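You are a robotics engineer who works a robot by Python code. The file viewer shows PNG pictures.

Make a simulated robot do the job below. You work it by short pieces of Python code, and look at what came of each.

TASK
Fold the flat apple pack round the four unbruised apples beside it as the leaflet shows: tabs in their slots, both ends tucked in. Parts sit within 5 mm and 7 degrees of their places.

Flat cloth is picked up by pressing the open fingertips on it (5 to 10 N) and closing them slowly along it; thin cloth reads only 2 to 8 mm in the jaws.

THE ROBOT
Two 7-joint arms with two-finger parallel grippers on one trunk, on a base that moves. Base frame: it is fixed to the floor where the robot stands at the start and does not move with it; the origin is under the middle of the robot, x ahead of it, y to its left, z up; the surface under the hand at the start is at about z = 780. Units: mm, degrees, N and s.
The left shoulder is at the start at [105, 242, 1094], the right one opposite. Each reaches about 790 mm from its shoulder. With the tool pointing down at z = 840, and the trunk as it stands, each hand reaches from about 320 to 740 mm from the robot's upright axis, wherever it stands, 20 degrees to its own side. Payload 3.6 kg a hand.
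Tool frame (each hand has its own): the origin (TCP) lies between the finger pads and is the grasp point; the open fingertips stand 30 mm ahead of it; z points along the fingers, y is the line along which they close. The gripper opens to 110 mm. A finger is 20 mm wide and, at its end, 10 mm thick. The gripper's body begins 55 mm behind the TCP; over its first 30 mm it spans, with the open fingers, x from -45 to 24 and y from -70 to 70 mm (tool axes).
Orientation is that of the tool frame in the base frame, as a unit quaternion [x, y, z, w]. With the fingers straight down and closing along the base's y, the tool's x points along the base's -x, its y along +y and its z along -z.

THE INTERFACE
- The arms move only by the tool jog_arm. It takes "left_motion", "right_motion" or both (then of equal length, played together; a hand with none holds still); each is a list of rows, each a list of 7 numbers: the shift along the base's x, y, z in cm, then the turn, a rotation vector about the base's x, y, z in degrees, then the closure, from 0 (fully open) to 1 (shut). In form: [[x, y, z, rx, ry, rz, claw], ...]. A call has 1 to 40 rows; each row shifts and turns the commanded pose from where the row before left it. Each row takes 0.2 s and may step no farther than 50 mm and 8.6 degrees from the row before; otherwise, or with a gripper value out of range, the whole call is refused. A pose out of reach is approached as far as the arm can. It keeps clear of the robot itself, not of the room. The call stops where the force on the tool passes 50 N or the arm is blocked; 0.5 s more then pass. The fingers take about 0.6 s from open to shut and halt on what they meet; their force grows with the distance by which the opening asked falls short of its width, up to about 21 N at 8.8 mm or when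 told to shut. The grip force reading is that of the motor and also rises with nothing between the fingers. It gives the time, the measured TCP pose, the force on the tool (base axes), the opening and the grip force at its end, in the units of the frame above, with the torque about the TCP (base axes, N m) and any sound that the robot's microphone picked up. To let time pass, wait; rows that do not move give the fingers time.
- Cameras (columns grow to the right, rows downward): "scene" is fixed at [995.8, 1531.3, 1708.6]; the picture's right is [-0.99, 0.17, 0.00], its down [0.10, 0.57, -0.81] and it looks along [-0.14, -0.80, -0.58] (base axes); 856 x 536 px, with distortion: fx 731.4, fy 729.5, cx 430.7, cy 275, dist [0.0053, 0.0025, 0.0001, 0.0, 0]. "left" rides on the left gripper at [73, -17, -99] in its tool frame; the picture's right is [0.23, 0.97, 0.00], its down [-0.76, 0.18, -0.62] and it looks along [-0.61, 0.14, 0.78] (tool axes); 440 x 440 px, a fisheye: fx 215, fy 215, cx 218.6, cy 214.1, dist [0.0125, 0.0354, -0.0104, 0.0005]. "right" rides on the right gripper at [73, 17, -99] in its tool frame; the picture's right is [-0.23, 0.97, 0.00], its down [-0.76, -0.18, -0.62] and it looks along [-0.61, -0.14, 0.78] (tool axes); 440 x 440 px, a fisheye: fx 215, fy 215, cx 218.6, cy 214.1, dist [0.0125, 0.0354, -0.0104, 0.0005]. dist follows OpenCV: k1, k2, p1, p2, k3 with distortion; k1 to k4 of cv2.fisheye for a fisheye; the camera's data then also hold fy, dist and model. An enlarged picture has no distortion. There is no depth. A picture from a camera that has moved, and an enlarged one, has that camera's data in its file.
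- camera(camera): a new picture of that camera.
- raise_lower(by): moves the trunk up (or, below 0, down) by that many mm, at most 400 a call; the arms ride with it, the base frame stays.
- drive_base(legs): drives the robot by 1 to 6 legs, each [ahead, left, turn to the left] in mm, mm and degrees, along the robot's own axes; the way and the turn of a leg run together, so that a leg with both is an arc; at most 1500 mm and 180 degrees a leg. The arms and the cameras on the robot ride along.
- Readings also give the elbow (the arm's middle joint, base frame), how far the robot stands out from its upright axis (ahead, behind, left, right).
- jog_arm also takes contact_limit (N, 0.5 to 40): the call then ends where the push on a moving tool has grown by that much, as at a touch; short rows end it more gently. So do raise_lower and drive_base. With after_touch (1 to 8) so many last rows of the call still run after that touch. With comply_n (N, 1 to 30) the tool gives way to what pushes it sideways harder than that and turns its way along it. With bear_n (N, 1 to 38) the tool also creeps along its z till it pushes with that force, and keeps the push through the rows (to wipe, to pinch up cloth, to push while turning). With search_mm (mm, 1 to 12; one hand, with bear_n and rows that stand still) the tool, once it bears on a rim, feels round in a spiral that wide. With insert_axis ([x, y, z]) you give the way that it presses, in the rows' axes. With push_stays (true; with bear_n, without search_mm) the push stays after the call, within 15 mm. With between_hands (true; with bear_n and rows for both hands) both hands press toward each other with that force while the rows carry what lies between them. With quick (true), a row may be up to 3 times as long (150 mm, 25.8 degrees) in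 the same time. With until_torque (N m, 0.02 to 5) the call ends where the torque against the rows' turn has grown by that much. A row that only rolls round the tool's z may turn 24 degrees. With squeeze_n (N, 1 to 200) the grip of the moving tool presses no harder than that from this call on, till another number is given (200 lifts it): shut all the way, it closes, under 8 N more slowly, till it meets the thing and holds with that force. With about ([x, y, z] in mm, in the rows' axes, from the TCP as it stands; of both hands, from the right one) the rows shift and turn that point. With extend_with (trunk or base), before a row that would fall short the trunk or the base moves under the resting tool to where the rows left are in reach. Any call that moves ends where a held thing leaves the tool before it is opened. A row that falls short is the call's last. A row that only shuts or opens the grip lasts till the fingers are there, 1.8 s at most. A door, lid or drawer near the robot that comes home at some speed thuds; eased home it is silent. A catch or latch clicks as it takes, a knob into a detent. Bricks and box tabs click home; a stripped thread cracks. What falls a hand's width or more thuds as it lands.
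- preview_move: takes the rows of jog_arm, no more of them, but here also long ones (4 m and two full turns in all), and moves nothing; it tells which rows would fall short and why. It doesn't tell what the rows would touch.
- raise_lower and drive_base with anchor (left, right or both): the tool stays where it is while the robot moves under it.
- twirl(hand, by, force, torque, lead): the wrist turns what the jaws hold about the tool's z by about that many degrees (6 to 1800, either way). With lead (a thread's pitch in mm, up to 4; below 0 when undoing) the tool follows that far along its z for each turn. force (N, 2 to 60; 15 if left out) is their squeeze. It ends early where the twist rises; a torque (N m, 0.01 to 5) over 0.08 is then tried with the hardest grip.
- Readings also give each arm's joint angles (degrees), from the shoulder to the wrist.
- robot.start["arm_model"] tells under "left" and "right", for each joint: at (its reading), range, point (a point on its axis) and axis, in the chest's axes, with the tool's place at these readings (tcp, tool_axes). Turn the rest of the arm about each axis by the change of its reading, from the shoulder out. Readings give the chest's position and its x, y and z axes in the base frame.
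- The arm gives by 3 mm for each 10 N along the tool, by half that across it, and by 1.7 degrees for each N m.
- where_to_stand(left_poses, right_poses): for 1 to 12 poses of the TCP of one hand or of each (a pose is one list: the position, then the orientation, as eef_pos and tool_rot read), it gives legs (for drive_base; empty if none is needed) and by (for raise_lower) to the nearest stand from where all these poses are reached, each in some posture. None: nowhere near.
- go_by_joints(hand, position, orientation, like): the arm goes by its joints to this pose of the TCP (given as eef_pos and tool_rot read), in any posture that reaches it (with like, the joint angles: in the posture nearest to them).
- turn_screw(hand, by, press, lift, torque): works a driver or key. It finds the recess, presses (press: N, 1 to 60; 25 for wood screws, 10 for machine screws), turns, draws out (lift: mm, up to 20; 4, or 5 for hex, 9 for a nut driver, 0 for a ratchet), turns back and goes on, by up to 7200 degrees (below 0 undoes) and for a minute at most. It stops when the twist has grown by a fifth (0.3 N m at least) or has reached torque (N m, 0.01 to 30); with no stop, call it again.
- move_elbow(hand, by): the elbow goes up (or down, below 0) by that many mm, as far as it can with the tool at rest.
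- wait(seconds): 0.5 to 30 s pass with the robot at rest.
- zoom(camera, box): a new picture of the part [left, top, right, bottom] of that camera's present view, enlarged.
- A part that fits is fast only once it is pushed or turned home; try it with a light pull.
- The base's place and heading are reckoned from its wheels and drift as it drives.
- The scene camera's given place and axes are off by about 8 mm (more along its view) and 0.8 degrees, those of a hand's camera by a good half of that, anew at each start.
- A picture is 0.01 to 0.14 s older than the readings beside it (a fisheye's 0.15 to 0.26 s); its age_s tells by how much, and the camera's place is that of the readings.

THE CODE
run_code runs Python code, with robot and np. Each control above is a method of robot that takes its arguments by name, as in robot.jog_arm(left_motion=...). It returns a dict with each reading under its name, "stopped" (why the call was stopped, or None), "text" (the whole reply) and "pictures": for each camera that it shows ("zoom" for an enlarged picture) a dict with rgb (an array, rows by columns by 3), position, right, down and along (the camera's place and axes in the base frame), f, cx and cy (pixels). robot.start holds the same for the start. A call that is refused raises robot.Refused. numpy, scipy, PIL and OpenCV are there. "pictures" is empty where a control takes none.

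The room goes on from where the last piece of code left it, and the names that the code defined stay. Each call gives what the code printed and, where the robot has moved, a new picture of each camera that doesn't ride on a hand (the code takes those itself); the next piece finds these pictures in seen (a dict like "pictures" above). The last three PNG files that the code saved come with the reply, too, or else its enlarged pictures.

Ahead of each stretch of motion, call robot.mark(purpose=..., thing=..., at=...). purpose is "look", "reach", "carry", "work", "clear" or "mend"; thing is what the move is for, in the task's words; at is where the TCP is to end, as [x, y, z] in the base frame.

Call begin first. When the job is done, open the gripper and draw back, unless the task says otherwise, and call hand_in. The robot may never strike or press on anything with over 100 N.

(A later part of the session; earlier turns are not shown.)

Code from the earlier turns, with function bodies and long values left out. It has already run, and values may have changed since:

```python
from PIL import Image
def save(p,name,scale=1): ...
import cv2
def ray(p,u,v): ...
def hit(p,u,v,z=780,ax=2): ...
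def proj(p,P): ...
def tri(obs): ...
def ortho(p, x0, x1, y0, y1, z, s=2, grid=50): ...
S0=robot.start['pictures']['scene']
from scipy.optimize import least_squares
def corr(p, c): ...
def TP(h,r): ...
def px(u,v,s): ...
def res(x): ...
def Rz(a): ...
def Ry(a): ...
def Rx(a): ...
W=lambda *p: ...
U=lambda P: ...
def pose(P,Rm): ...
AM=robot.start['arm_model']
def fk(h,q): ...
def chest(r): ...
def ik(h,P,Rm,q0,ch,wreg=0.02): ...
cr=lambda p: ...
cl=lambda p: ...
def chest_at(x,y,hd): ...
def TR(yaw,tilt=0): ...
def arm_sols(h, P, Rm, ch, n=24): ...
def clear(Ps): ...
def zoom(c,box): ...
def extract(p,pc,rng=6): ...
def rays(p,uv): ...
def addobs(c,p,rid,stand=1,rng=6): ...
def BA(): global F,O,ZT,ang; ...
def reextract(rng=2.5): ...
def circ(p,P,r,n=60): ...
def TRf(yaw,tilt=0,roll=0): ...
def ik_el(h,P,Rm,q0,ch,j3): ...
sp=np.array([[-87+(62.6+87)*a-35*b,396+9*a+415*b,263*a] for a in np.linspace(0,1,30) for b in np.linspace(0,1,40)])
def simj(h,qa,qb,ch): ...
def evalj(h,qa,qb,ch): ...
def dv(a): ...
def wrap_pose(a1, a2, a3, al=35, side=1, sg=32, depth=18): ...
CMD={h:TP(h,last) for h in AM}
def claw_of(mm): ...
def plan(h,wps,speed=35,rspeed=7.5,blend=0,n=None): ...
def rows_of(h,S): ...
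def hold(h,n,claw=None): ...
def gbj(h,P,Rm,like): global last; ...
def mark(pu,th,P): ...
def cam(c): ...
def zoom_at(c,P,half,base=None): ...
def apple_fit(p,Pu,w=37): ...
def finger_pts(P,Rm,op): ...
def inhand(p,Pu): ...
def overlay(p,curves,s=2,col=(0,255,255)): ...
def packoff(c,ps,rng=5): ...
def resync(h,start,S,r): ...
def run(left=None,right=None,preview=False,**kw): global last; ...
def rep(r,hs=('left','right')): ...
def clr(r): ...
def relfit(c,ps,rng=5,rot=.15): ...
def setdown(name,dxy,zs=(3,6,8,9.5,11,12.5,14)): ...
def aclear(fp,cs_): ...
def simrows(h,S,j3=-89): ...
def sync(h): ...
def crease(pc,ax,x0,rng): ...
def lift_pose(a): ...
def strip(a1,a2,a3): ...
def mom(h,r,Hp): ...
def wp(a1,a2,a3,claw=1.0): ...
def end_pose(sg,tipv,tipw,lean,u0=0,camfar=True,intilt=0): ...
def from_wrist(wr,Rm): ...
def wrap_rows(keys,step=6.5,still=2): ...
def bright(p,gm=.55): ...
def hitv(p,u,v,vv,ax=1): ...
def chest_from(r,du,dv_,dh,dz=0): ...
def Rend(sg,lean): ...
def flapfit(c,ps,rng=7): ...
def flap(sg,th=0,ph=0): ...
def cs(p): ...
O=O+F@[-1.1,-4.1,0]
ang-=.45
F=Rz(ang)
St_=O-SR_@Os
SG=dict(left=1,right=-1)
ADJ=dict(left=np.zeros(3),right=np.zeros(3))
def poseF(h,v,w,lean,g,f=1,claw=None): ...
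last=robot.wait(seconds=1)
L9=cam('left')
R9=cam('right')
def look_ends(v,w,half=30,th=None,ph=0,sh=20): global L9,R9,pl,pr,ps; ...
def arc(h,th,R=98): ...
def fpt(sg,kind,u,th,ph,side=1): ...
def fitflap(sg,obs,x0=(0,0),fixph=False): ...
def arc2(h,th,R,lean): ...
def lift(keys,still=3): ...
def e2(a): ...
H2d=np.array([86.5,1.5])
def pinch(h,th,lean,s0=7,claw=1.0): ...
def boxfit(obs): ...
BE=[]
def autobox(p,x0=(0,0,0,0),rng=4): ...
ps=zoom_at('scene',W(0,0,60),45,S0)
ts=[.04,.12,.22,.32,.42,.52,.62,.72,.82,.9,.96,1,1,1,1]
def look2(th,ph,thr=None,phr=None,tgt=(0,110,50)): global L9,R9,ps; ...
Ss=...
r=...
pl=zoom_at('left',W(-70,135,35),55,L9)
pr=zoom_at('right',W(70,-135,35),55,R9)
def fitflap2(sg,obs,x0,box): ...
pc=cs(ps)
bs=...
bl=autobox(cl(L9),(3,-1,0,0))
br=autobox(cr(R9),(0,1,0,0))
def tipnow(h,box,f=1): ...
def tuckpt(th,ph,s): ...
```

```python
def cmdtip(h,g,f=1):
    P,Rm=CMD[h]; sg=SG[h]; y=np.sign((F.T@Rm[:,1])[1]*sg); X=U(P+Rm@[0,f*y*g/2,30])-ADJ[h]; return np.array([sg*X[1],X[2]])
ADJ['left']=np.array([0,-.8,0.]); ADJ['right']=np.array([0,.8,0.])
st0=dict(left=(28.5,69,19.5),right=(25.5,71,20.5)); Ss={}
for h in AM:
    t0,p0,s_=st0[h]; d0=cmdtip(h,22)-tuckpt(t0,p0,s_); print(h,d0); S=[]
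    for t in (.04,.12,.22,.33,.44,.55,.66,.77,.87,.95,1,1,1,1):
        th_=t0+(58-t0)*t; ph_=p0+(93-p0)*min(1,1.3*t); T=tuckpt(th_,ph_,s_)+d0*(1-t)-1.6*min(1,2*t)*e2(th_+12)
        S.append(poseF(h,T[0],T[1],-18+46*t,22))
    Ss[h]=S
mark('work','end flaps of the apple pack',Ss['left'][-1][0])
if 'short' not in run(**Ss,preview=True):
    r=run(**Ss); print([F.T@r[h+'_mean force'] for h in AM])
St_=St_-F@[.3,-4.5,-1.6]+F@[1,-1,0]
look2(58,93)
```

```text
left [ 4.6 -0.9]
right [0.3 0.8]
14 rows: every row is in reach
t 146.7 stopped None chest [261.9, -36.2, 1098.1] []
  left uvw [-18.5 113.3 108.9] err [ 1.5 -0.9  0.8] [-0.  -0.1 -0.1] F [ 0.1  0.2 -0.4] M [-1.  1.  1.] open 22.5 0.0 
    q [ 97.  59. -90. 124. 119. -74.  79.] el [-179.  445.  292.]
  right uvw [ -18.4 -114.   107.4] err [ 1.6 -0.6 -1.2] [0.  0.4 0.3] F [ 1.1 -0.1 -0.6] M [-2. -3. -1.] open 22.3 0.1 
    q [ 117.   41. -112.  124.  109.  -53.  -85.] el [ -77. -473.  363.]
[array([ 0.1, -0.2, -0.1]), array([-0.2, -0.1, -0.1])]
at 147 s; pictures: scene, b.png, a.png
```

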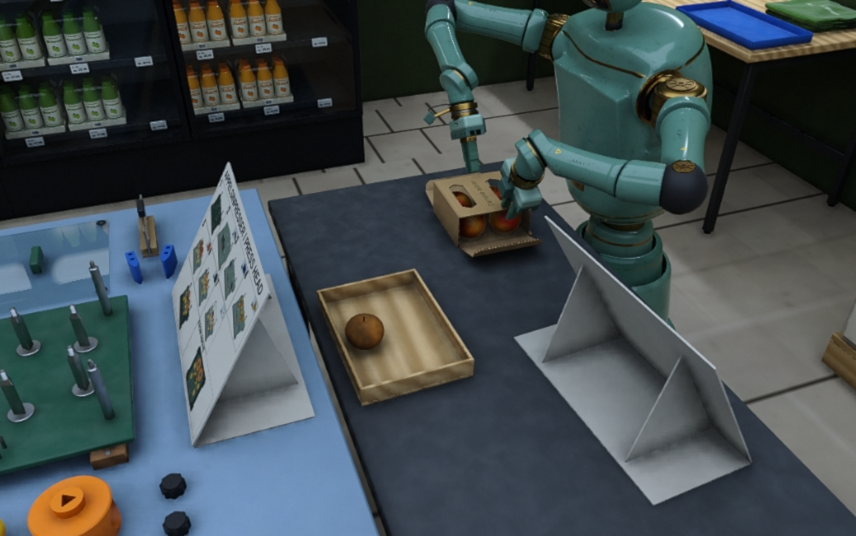

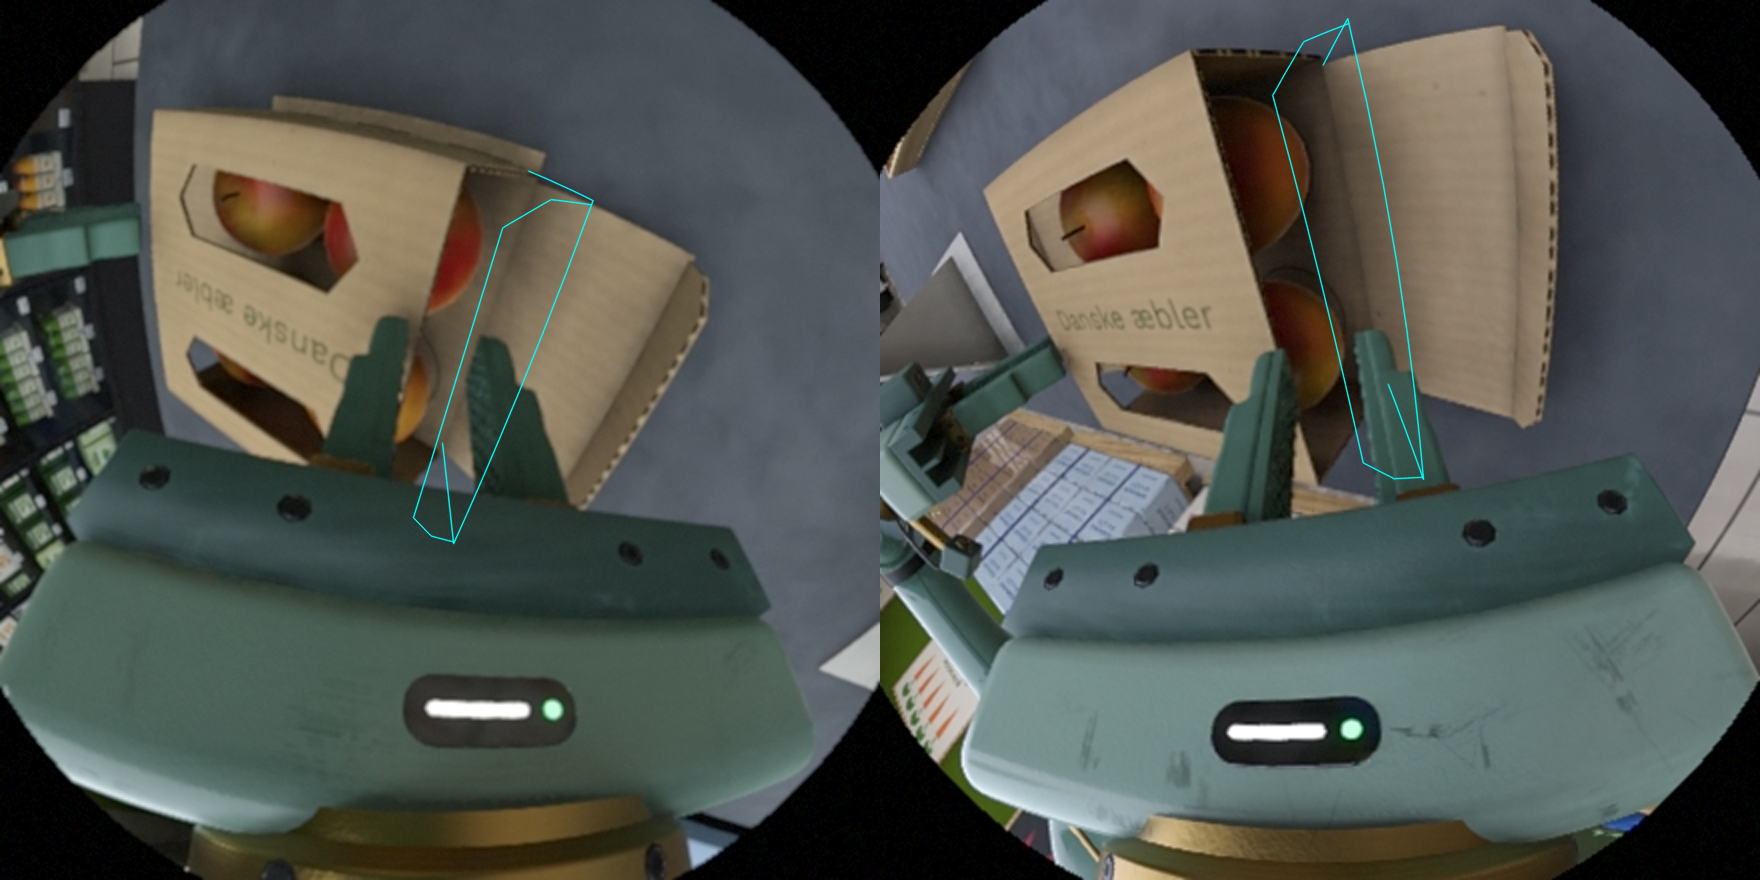

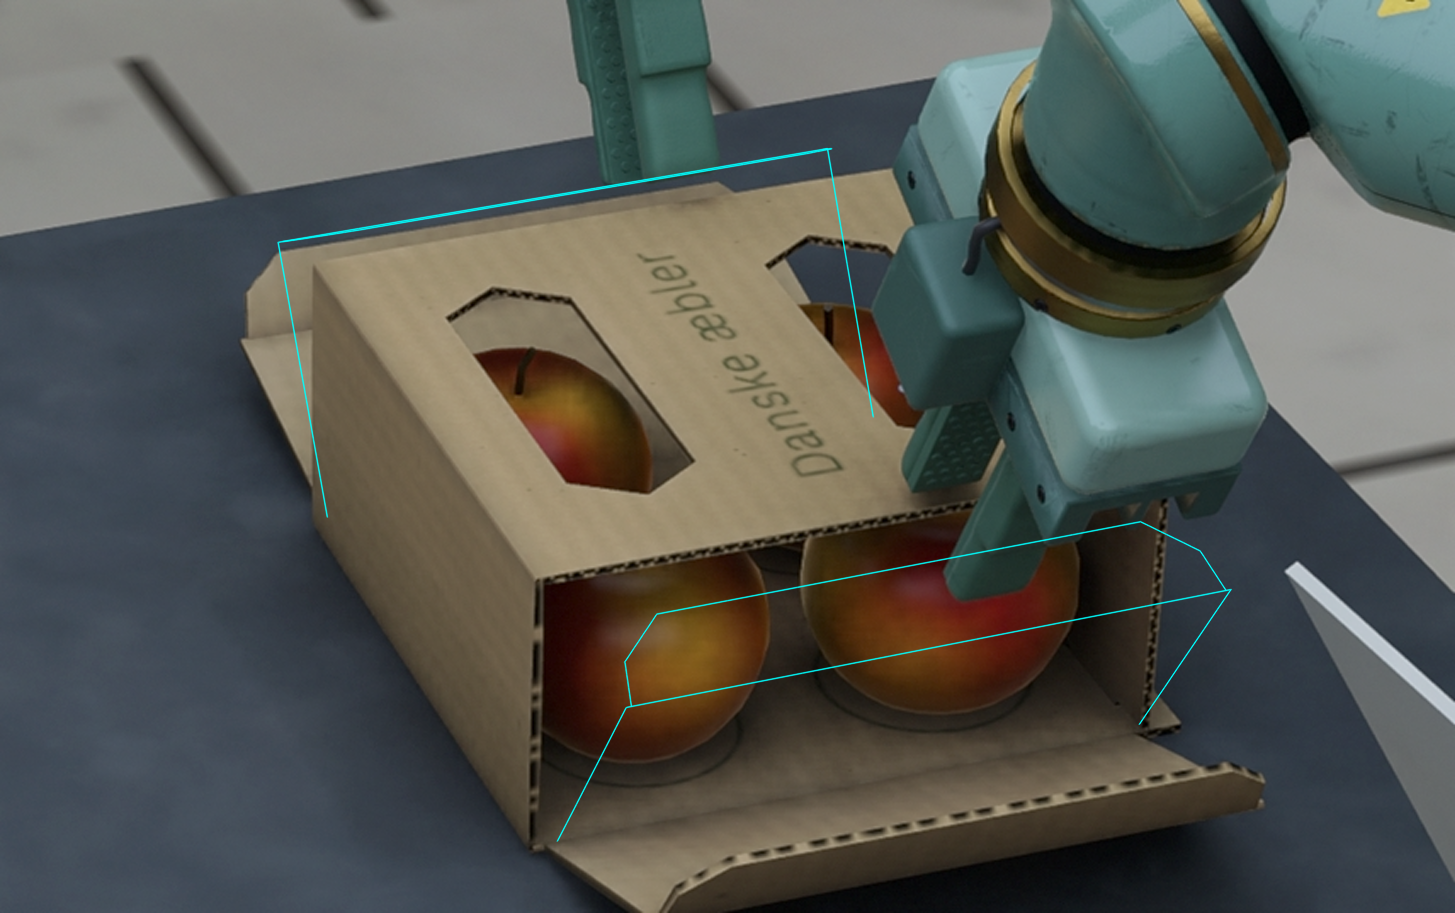

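```python
pl=zoom_at('left',W(0,30,80),85,L9); pr=zoom_at('right',W(0,-30,80),85,R9)
bl=(autobox(cl(L9),(4,1,0,-1),5)+autobox(cl(pl),(4,1,0,-1),5))/2; br=(autobox(cr(R9),(1,2,0,-1),5)+autobox(cr(pr),(1,2,0,-1),5))/2
pc=cs(ps); bs=boxfit([(pc,(88,86.5,83),px(534,578,1.7)),(pc,(88,-86.5,83),px(313,265,1.7)),(pc,(-97.3,86.5,3),px(1182,721,1.7)),(pc,(88,86.5,1),px(530,850,1.7))])
fitflap2(1,[(pc,'tip',67,px(731,864,1.7),-1),(pc,'tip',-67,px(1234,767,1.7),-1),(pc,'knuckle',-83.4,px(1265,806,1.7),-1)],(13,58),bs)
fitflap2(-1,[(pc,'knuckle',83.4,px(241,339,1.7),1),(pc,'tip',67,px(279,252,1.7),1),(pc,'tip',-67,px(720,182,1.7),1)],(13,58),bs)
fitflap2(1,[(cl(L9),'knuckle',-83.4,px(695,258,2),1),(cl(L9),'tip',-67,px(708,320,2),-1)],(13,58),bl)
fitflap2(-1,[(cr(R9),'knuckle',83.4,px(1504-880,26,2),1),(cr(R9),'tip',67,px(1553-880,64,2),-1),(cr(R9),'tip',-67,px(1542-880,422,2),-1)],(13,58),br)
pw=zoom_at('left',W(-90,0,10),75,L9); save(bright(pw,.8),'a.png',2)
```

```text
box [ 6.37  0.52  0.24 -1.41] 91 83
box [ 6.19  2.55  0.74 -1.52] 80 76
box [ 2.41  4.   -2.04 -1.28] 86 82
box [ 2.41  3.49 -1.79 -1.33] 90 74
box offset [ 1.89  2.04 -0.41 -0.99] cost 6.5
th,ph [18.6 45.5  0.2  0.1  0. ] cost 6.5 sd [0.6 1.6]
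th,ph [11.7 50.6  0.1  0.1 -0. ] cost 7.7 sd [0.6 3.2]
th,ph [ 9.4 51.  -0.2  0.9  0.2] cost 2.3 sd [2.6 2.5]
th,ph [12.8 43.1  0.1 -1.5  0.4] cost 6.3 sd [0.7 1.7]
at 147 s; pictures: a.png
```

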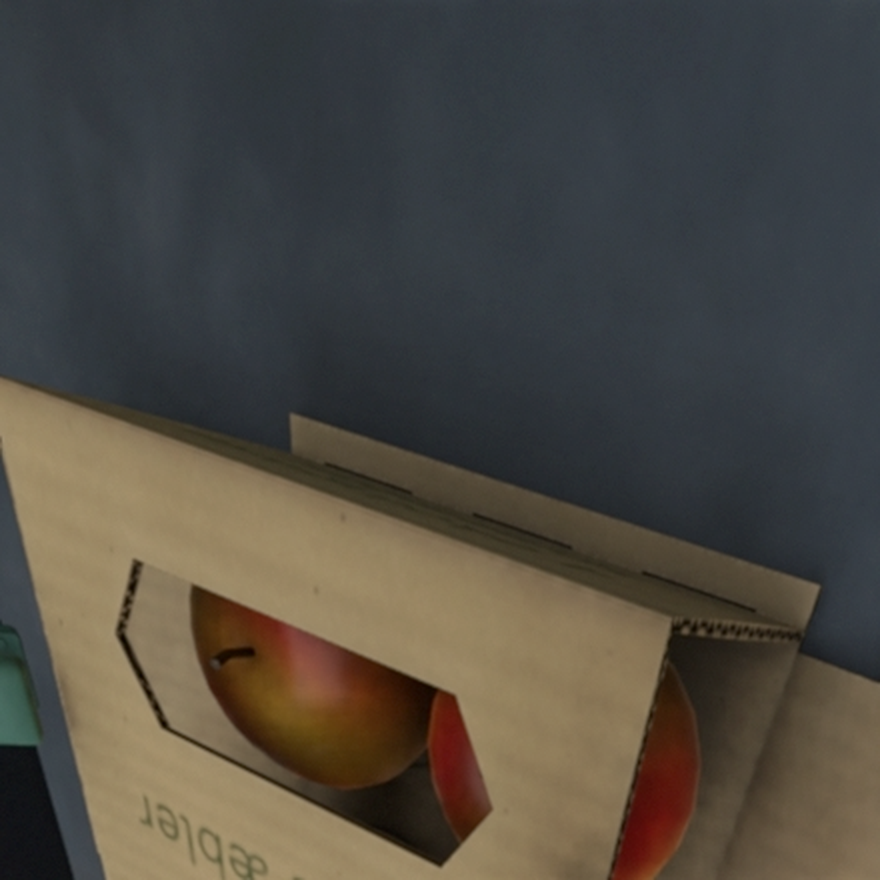

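```python
import inspect
np.set_printoptions(precision=2,suppress=True)
print(O,F,ang,bl,br,bs)
look2(14,47)
import re
src=inspect.getsource(poseF)
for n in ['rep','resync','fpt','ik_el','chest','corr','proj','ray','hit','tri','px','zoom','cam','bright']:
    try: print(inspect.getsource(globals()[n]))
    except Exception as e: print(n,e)
print(BE)
print(last['text'])
```

```text
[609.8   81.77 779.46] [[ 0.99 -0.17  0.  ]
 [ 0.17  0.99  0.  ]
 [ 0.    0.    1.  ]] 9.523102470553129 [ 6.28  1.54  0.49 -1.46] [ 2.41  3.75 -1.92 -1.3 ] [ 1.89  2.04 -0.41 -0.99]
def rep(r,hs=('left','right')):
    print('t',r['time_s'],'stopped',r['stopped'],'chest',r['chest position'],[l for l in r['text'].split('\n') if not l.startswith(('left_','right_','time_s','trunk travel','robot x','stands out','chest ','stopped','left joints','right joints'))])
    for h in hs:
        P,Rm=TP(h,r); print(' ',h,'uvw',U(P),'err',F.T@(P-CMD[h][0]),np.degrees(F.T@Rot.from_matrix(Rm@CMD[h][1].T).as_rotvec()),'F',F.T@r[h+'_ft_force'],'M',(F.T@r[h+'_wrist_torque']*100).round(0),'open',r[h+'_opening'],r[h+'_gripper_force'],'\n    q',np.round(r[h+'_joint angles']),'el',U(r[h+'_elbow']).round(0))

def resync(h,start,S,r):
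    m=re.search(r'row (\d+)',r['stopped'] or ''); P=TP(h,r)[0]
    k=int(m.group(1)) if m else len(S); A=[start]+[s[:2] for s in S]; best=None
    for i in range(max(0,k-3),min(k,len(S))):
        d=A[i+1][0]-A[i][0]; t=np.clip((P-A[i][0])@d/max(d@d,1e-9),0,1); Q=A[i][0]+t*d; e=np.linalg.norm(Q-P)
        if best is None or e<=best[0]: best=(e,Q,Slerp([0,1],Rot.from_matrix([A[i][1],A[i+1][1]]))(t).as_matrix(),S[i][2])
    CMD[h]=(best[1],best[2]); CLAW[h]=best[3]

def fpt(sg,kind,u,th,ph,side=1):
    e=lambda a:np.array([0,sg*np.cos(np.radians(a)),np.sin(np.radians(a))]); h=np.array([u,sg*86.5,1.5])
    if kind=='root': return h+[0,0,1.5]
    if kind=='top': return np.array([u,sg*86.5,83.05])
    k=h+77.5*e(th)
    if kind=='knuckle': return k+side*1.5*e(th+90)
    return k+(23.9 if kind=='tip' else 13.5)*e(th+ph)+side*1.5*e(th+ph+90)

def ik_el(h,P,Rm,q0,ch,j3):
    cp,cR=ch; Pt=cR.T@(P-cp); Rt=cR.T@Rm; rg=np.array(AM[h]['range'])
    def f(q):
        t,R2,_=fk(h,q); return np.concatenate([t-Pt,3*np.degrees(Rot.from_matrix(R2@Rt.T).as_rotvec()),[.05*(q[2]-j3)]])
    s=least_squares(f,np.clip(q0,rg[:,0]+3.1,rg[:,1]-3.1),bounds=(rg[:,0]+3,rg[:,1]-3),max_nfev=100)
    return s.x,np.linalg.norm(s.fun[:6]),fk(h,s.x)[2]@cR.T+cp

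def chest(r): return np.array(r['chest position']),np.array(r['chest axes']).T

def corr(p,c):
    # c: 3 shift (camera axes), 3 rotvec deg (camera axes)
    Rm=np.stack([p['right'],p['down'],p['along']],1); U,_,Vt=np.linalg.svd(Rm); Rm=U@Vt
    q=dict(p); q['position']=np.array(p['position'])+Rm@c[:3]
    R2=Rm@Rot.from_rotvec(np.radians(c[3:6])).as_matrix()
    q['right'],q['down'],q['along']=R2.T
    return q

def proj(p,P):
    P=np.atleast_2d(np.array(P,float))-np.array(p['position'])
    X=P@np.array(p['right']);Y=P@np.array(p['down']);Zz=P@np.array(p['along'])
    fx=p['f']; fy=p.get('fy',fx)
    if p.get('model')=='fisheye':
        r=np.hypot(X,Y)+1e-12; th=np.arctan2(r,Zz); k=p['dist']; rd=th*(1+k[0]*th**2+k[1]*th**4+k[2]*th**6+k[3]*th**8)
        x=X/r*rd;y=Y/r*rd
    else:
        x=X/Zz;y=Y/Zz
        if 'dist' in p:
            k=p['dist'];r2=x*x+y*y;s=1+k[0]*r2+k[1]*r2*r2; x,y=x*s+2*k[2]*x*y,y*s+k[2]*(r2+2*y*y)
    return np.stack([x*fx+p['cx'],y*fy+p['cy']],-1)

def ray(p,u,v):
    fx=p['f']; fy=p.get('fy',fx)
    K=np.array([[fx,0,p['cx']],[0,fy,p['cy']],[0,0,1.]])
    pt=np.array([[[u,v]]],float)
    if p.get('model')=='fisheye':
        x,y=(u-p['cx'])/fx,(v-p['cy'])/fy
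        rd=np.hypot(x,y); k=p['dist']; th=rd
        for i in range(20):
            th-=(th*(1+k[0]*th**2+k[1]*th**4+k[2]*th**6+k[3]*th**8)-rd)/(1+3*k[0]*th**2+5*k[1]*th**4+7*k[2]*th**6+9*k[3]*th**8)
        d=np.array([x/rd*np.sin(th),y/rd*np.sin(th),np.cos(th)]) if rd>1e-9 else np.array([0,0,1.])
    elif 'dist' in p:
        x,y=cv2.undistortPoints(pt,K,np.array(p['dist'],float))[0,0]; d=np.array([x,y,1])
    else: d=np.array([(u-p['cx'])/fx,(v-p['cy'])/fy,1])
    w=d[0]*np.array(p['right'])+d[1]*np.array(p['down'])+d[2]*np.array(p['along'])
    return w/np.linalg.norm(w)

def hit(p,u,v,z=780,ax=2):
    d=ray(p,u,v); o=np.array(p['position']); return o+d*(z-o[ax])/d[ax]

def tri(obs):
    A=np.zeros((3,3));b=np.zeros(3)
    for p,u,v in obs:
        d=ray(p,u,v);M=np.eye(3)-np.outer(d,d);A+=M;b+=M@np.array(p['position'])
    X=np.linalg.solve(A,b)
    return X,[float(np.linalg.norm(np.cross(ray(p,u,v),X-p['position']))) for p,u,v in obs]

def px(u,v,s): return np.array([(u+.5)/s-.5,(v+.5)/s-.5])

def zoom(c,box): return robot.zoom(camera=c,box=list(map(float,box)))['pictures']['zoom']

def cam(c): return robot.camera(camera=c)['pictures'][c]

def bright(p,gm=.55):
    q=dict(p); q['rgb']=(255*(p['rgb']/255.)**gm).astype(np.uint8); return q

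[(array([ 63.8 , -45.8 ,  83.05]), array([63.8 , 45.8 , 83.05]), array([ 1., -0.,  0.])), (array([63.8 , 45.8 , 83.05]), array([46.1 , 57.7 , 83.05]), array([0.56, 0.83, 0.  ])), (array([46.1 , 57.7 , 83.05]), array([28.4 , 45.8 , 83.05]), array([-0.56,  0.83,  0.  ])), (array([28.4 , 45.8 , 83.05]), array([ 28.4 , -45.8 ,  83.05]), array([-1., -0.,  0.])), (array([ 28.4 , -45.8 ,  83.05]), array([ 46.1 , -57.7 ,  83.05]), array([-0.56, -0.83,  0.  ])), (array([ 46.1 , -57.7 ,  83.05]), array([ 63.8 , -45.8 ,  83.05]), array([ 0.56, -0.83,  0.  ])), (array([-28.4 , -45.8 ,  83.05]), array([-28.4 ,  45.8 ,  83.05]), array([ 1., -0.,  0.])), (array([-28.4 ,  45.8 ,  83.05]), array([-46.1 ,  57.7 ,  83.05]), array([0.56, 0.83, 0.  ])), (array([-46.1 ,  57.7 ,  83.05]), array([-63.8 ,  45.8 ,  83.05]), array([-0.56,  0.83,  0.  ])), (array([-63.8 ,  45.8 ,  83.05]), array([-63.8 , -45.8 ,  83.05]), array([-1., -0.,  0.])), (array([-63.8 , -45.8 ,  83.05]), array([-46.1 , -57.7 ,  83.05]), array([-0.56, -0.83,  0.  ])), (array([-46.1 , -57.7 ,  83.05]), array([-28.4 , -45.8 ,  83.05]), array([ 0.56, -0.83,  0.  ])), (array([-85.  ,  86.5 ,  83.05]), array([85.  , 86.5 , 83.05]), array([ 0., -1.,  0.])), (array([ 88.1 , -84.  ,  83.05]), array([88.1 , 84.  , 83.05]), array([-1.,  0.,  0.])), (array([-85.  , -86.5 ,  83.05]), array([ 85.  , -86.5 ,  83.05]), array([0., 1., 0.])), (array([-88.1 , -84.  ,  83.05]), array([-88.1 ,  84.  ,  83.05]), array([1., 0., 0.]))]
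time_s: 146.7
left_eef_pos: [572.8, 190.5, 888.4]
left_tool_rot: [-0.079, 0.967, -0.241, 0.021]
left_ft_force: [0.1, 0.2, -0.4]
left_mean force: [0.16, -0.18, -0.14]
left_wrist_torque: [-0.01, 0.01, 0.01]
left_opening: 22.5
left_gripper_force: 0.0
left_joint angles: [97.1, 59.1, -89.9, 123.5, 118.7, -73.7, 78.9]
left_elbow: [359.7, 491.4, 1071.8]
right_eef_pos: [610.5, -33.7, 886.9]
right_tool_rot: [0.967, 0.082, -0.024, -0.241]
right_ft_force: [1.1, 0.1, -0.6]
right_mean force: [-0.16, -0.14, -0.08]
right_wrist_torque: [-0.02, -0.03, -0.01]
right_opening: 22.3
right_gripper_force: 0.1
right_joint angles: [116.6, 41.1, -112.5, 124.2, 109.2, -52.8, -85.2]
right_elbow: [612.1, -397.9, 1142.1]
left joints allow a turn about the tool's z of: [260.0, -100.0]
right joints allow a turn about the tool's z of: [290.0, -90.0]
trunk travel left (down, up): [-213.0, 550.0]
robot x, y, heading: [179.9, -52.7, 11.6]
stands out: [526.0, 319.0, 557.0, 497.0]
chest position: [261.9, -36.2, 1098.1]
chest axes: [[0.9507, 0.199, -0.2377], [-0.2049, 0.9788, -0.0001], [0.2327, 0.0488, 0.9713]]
at 147 s; pictures: b.png, a.png
```

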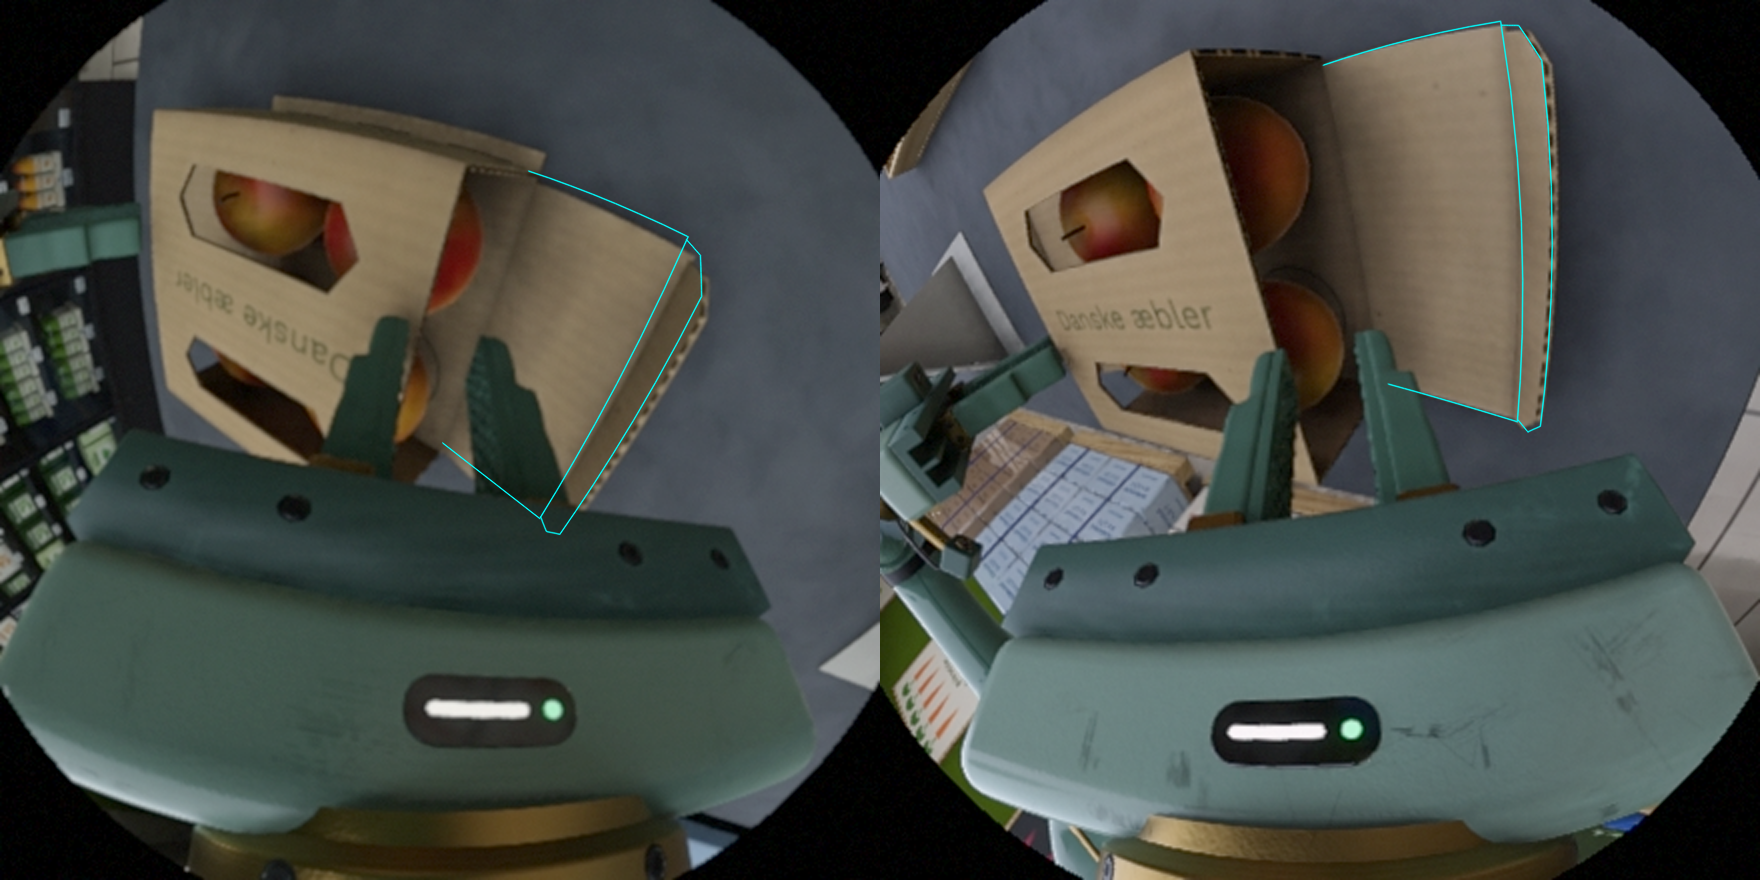

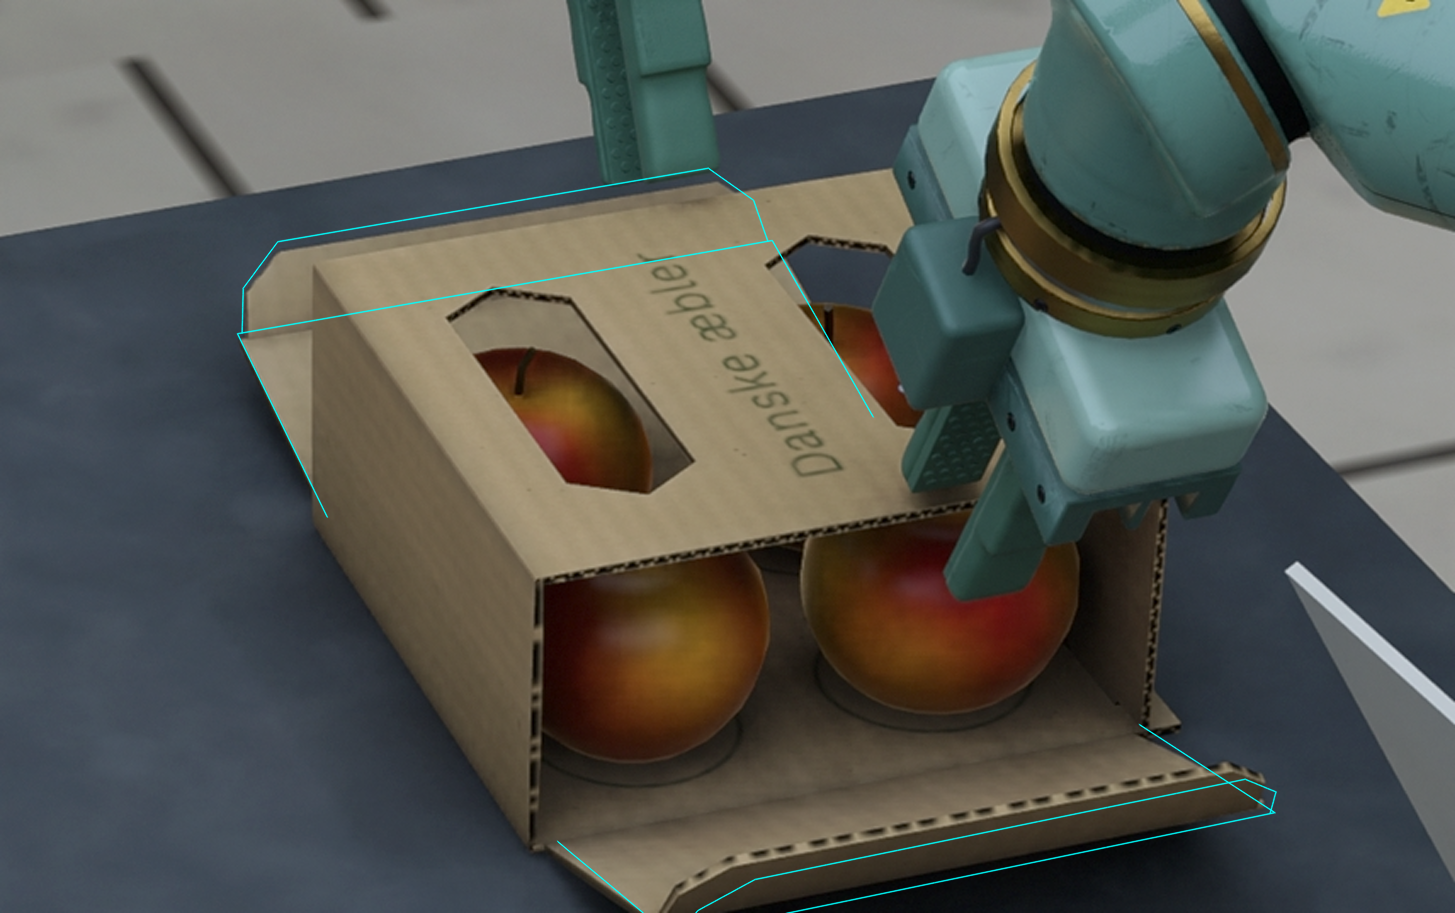

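```python
O=W(3.5,2.5,0); ang=ang-1.3; F=Rz(ang)
ADJ={'left':np.zeros(3),'right':np.zeros(3)}
bl=autobox(cl(L9),(2.8,-1,.5,0)); br=autobox(cr(R9),(-1,1.2,-1.9,0)); bs=autobox(cs(ps),(-1.6,-.5,0,0))
Sn=cam('scene'); Image.fromarray(cv2.resize(Sn['rgb'],None,fx=2,fy=2,interpolation=cv2.INTER_CUBIC)).save('a.png')
pz=zoom_at('scene',W(0,150,20),36,S0)
def onbox(cv,b): return [np.array(c_)@Rz(b[3]).T+b[:3] for c_ in cv]
Image.fromarray(overlay(bright(cs(pz),.7),onbox(flap(1,17,47),bs),1.7)).save('c.png')
Image.fromarray(np.hstack([overlay(bright(cl(L9),.7),onbox(flap(1,17,47),bl),2),overlay(bright(cr(R9),.7),onbox(flap(-1,13,47),br),2)])).save('b.png')
print(AM['left']['range'],AM['right']['range']); print(sp[:3],len(sp))
```

```text
box [ 2.92 -1.87  0.27 -0.1 ] 91 83
box [-1.11  1.49 -2.05 -0.05] 86 82
box [-0.44  1.4   1.27  0.17] 64 63
[[-66.0, 170.0], [-23.0, 147.0], [-147.0, 147.0], [2.0, 144.0], [-164.0, 164.0], [-164.0, 164.0], [-172.0, 172.0]] [[-66.0, 170.0], [-23.0, 147.0], [-147.0, 147.0], [2.0, 144.0], [-164.0, 164.0], [-164.0, 164.0], [-172.0, 172.0]]
[[-87.   396.     0.  ]
 [-87.9  406.64   0.  ]
 [-88.79 417.28   0.  ]] 1200
at 147 s; pictures: a.png, c.png, b.png
```

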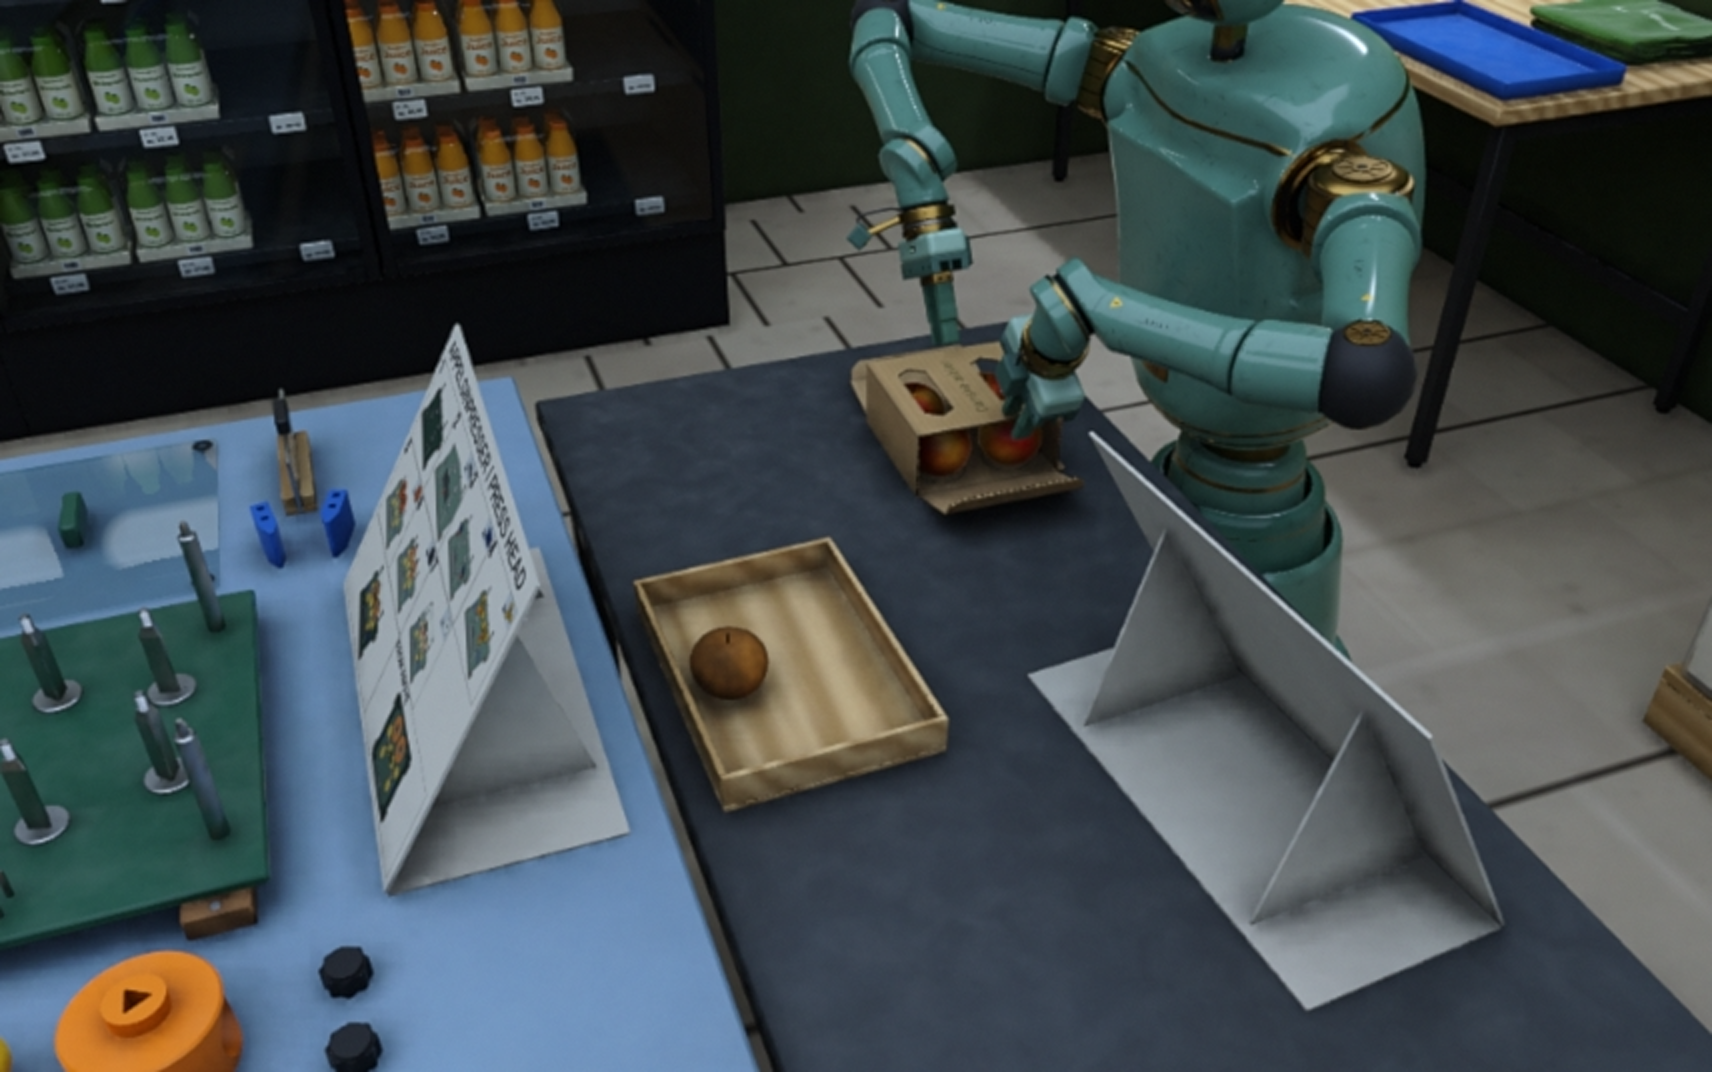

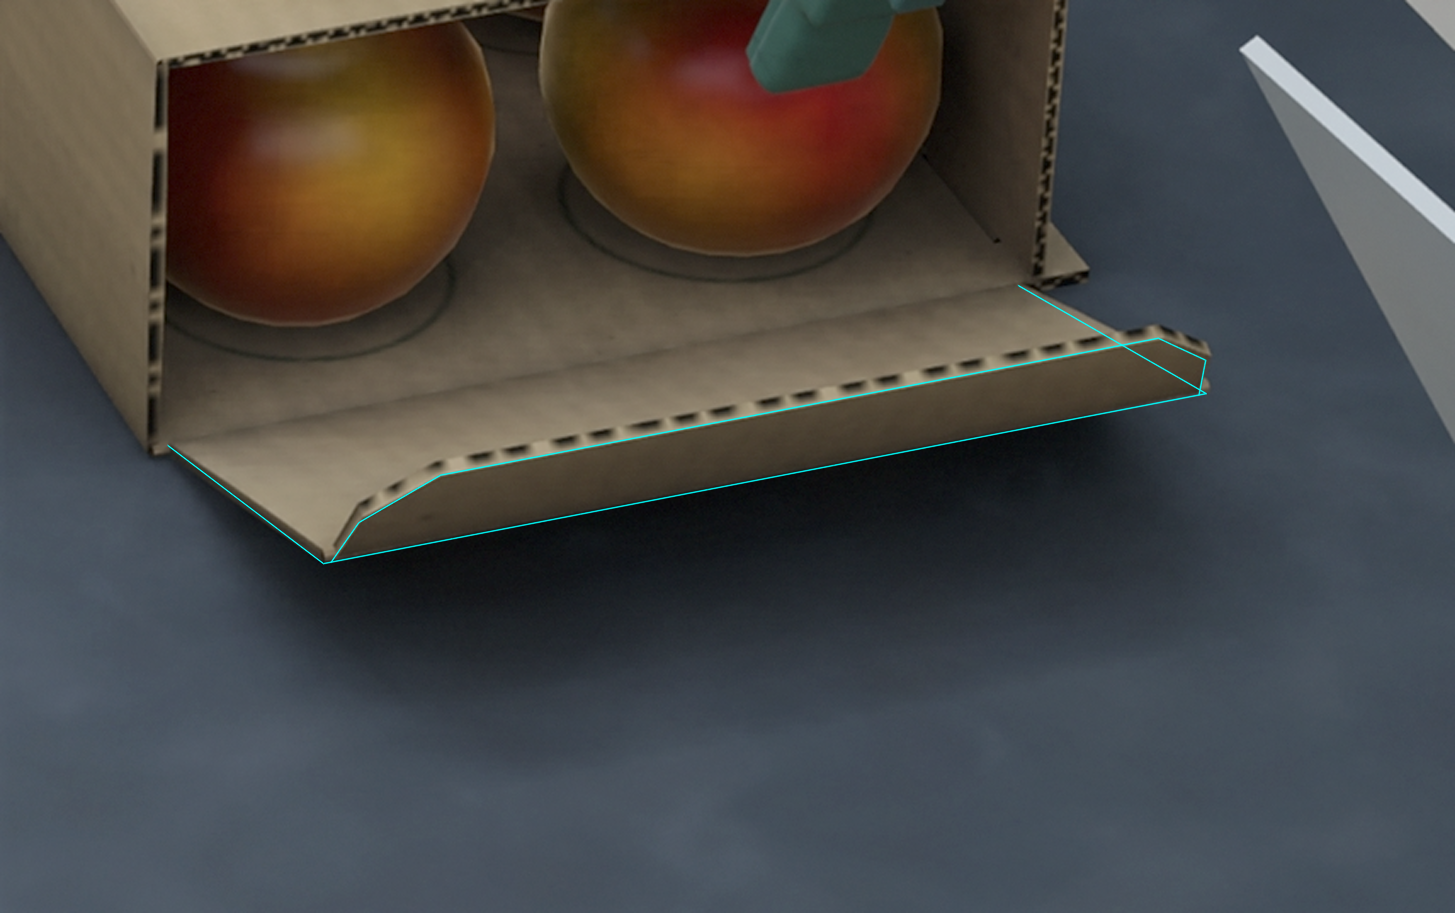

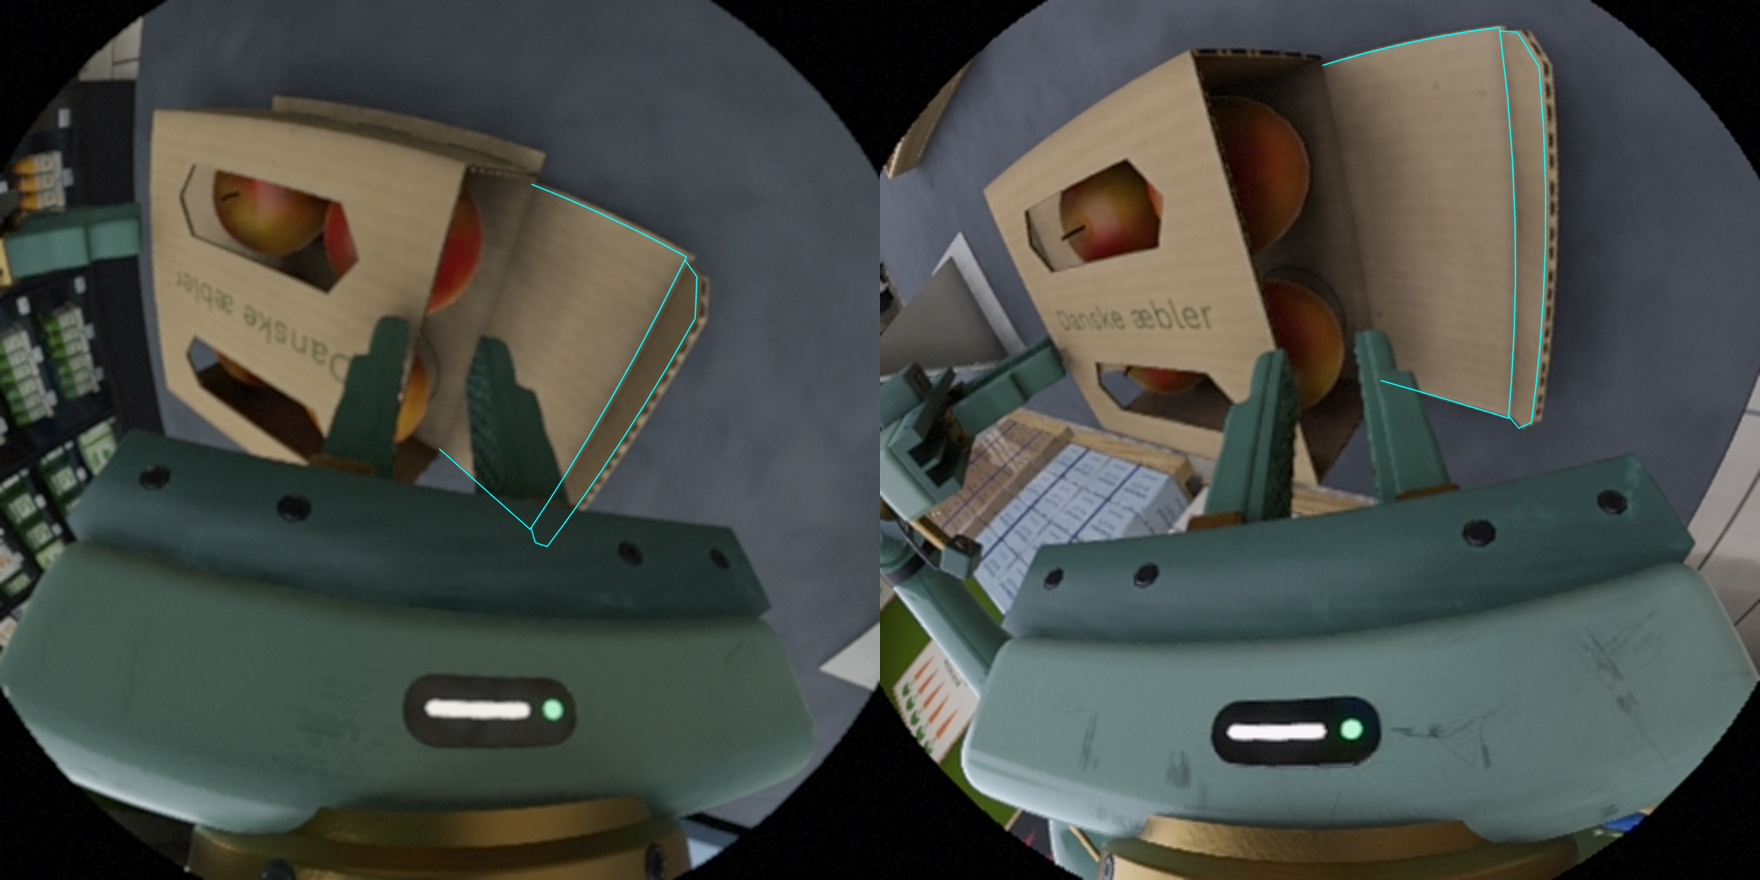

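```python
sp=(sp-np.array([3.5,2.5,0]))@Rz(-1.3)
def ztip(h,half=45):
    P,Rm=TP(h,last); return zoom_at(h,P+Rm@[0,0,25],half)
def fing(h):
    P,Rm=TP(h,last); g=last[h+'_opening']; cv=[]
    for s in (1,-1):
        c=lambda x,y,z:U(P+Rm@[x,s*(g/2+y),z])
        cv+=[[c(10,0,6),c(10,0,30),c(10,10,30),c(10,10,6)],[c(10,0,30),c(-10,0,30),c(-10,0,6)]]
    return cv
a=ztip('left'); b=ztip('right')
Image.fromarray(np.hstack([overlay(bright(cl(a),.6),fing('left'),2),overlay(bright(cr(b),.6),fing('right'),2)])).save('b.png')
P,Rm=TP('left',last); a=zoom_at('scene',P+Rm@[0,0,25],16,S0); Image.fromarray(overlay(bright(cs(a),.7),fing('left'),1.5)).save('a.png')
```

```text
at 147 s; pictures: b.png, a.png
```

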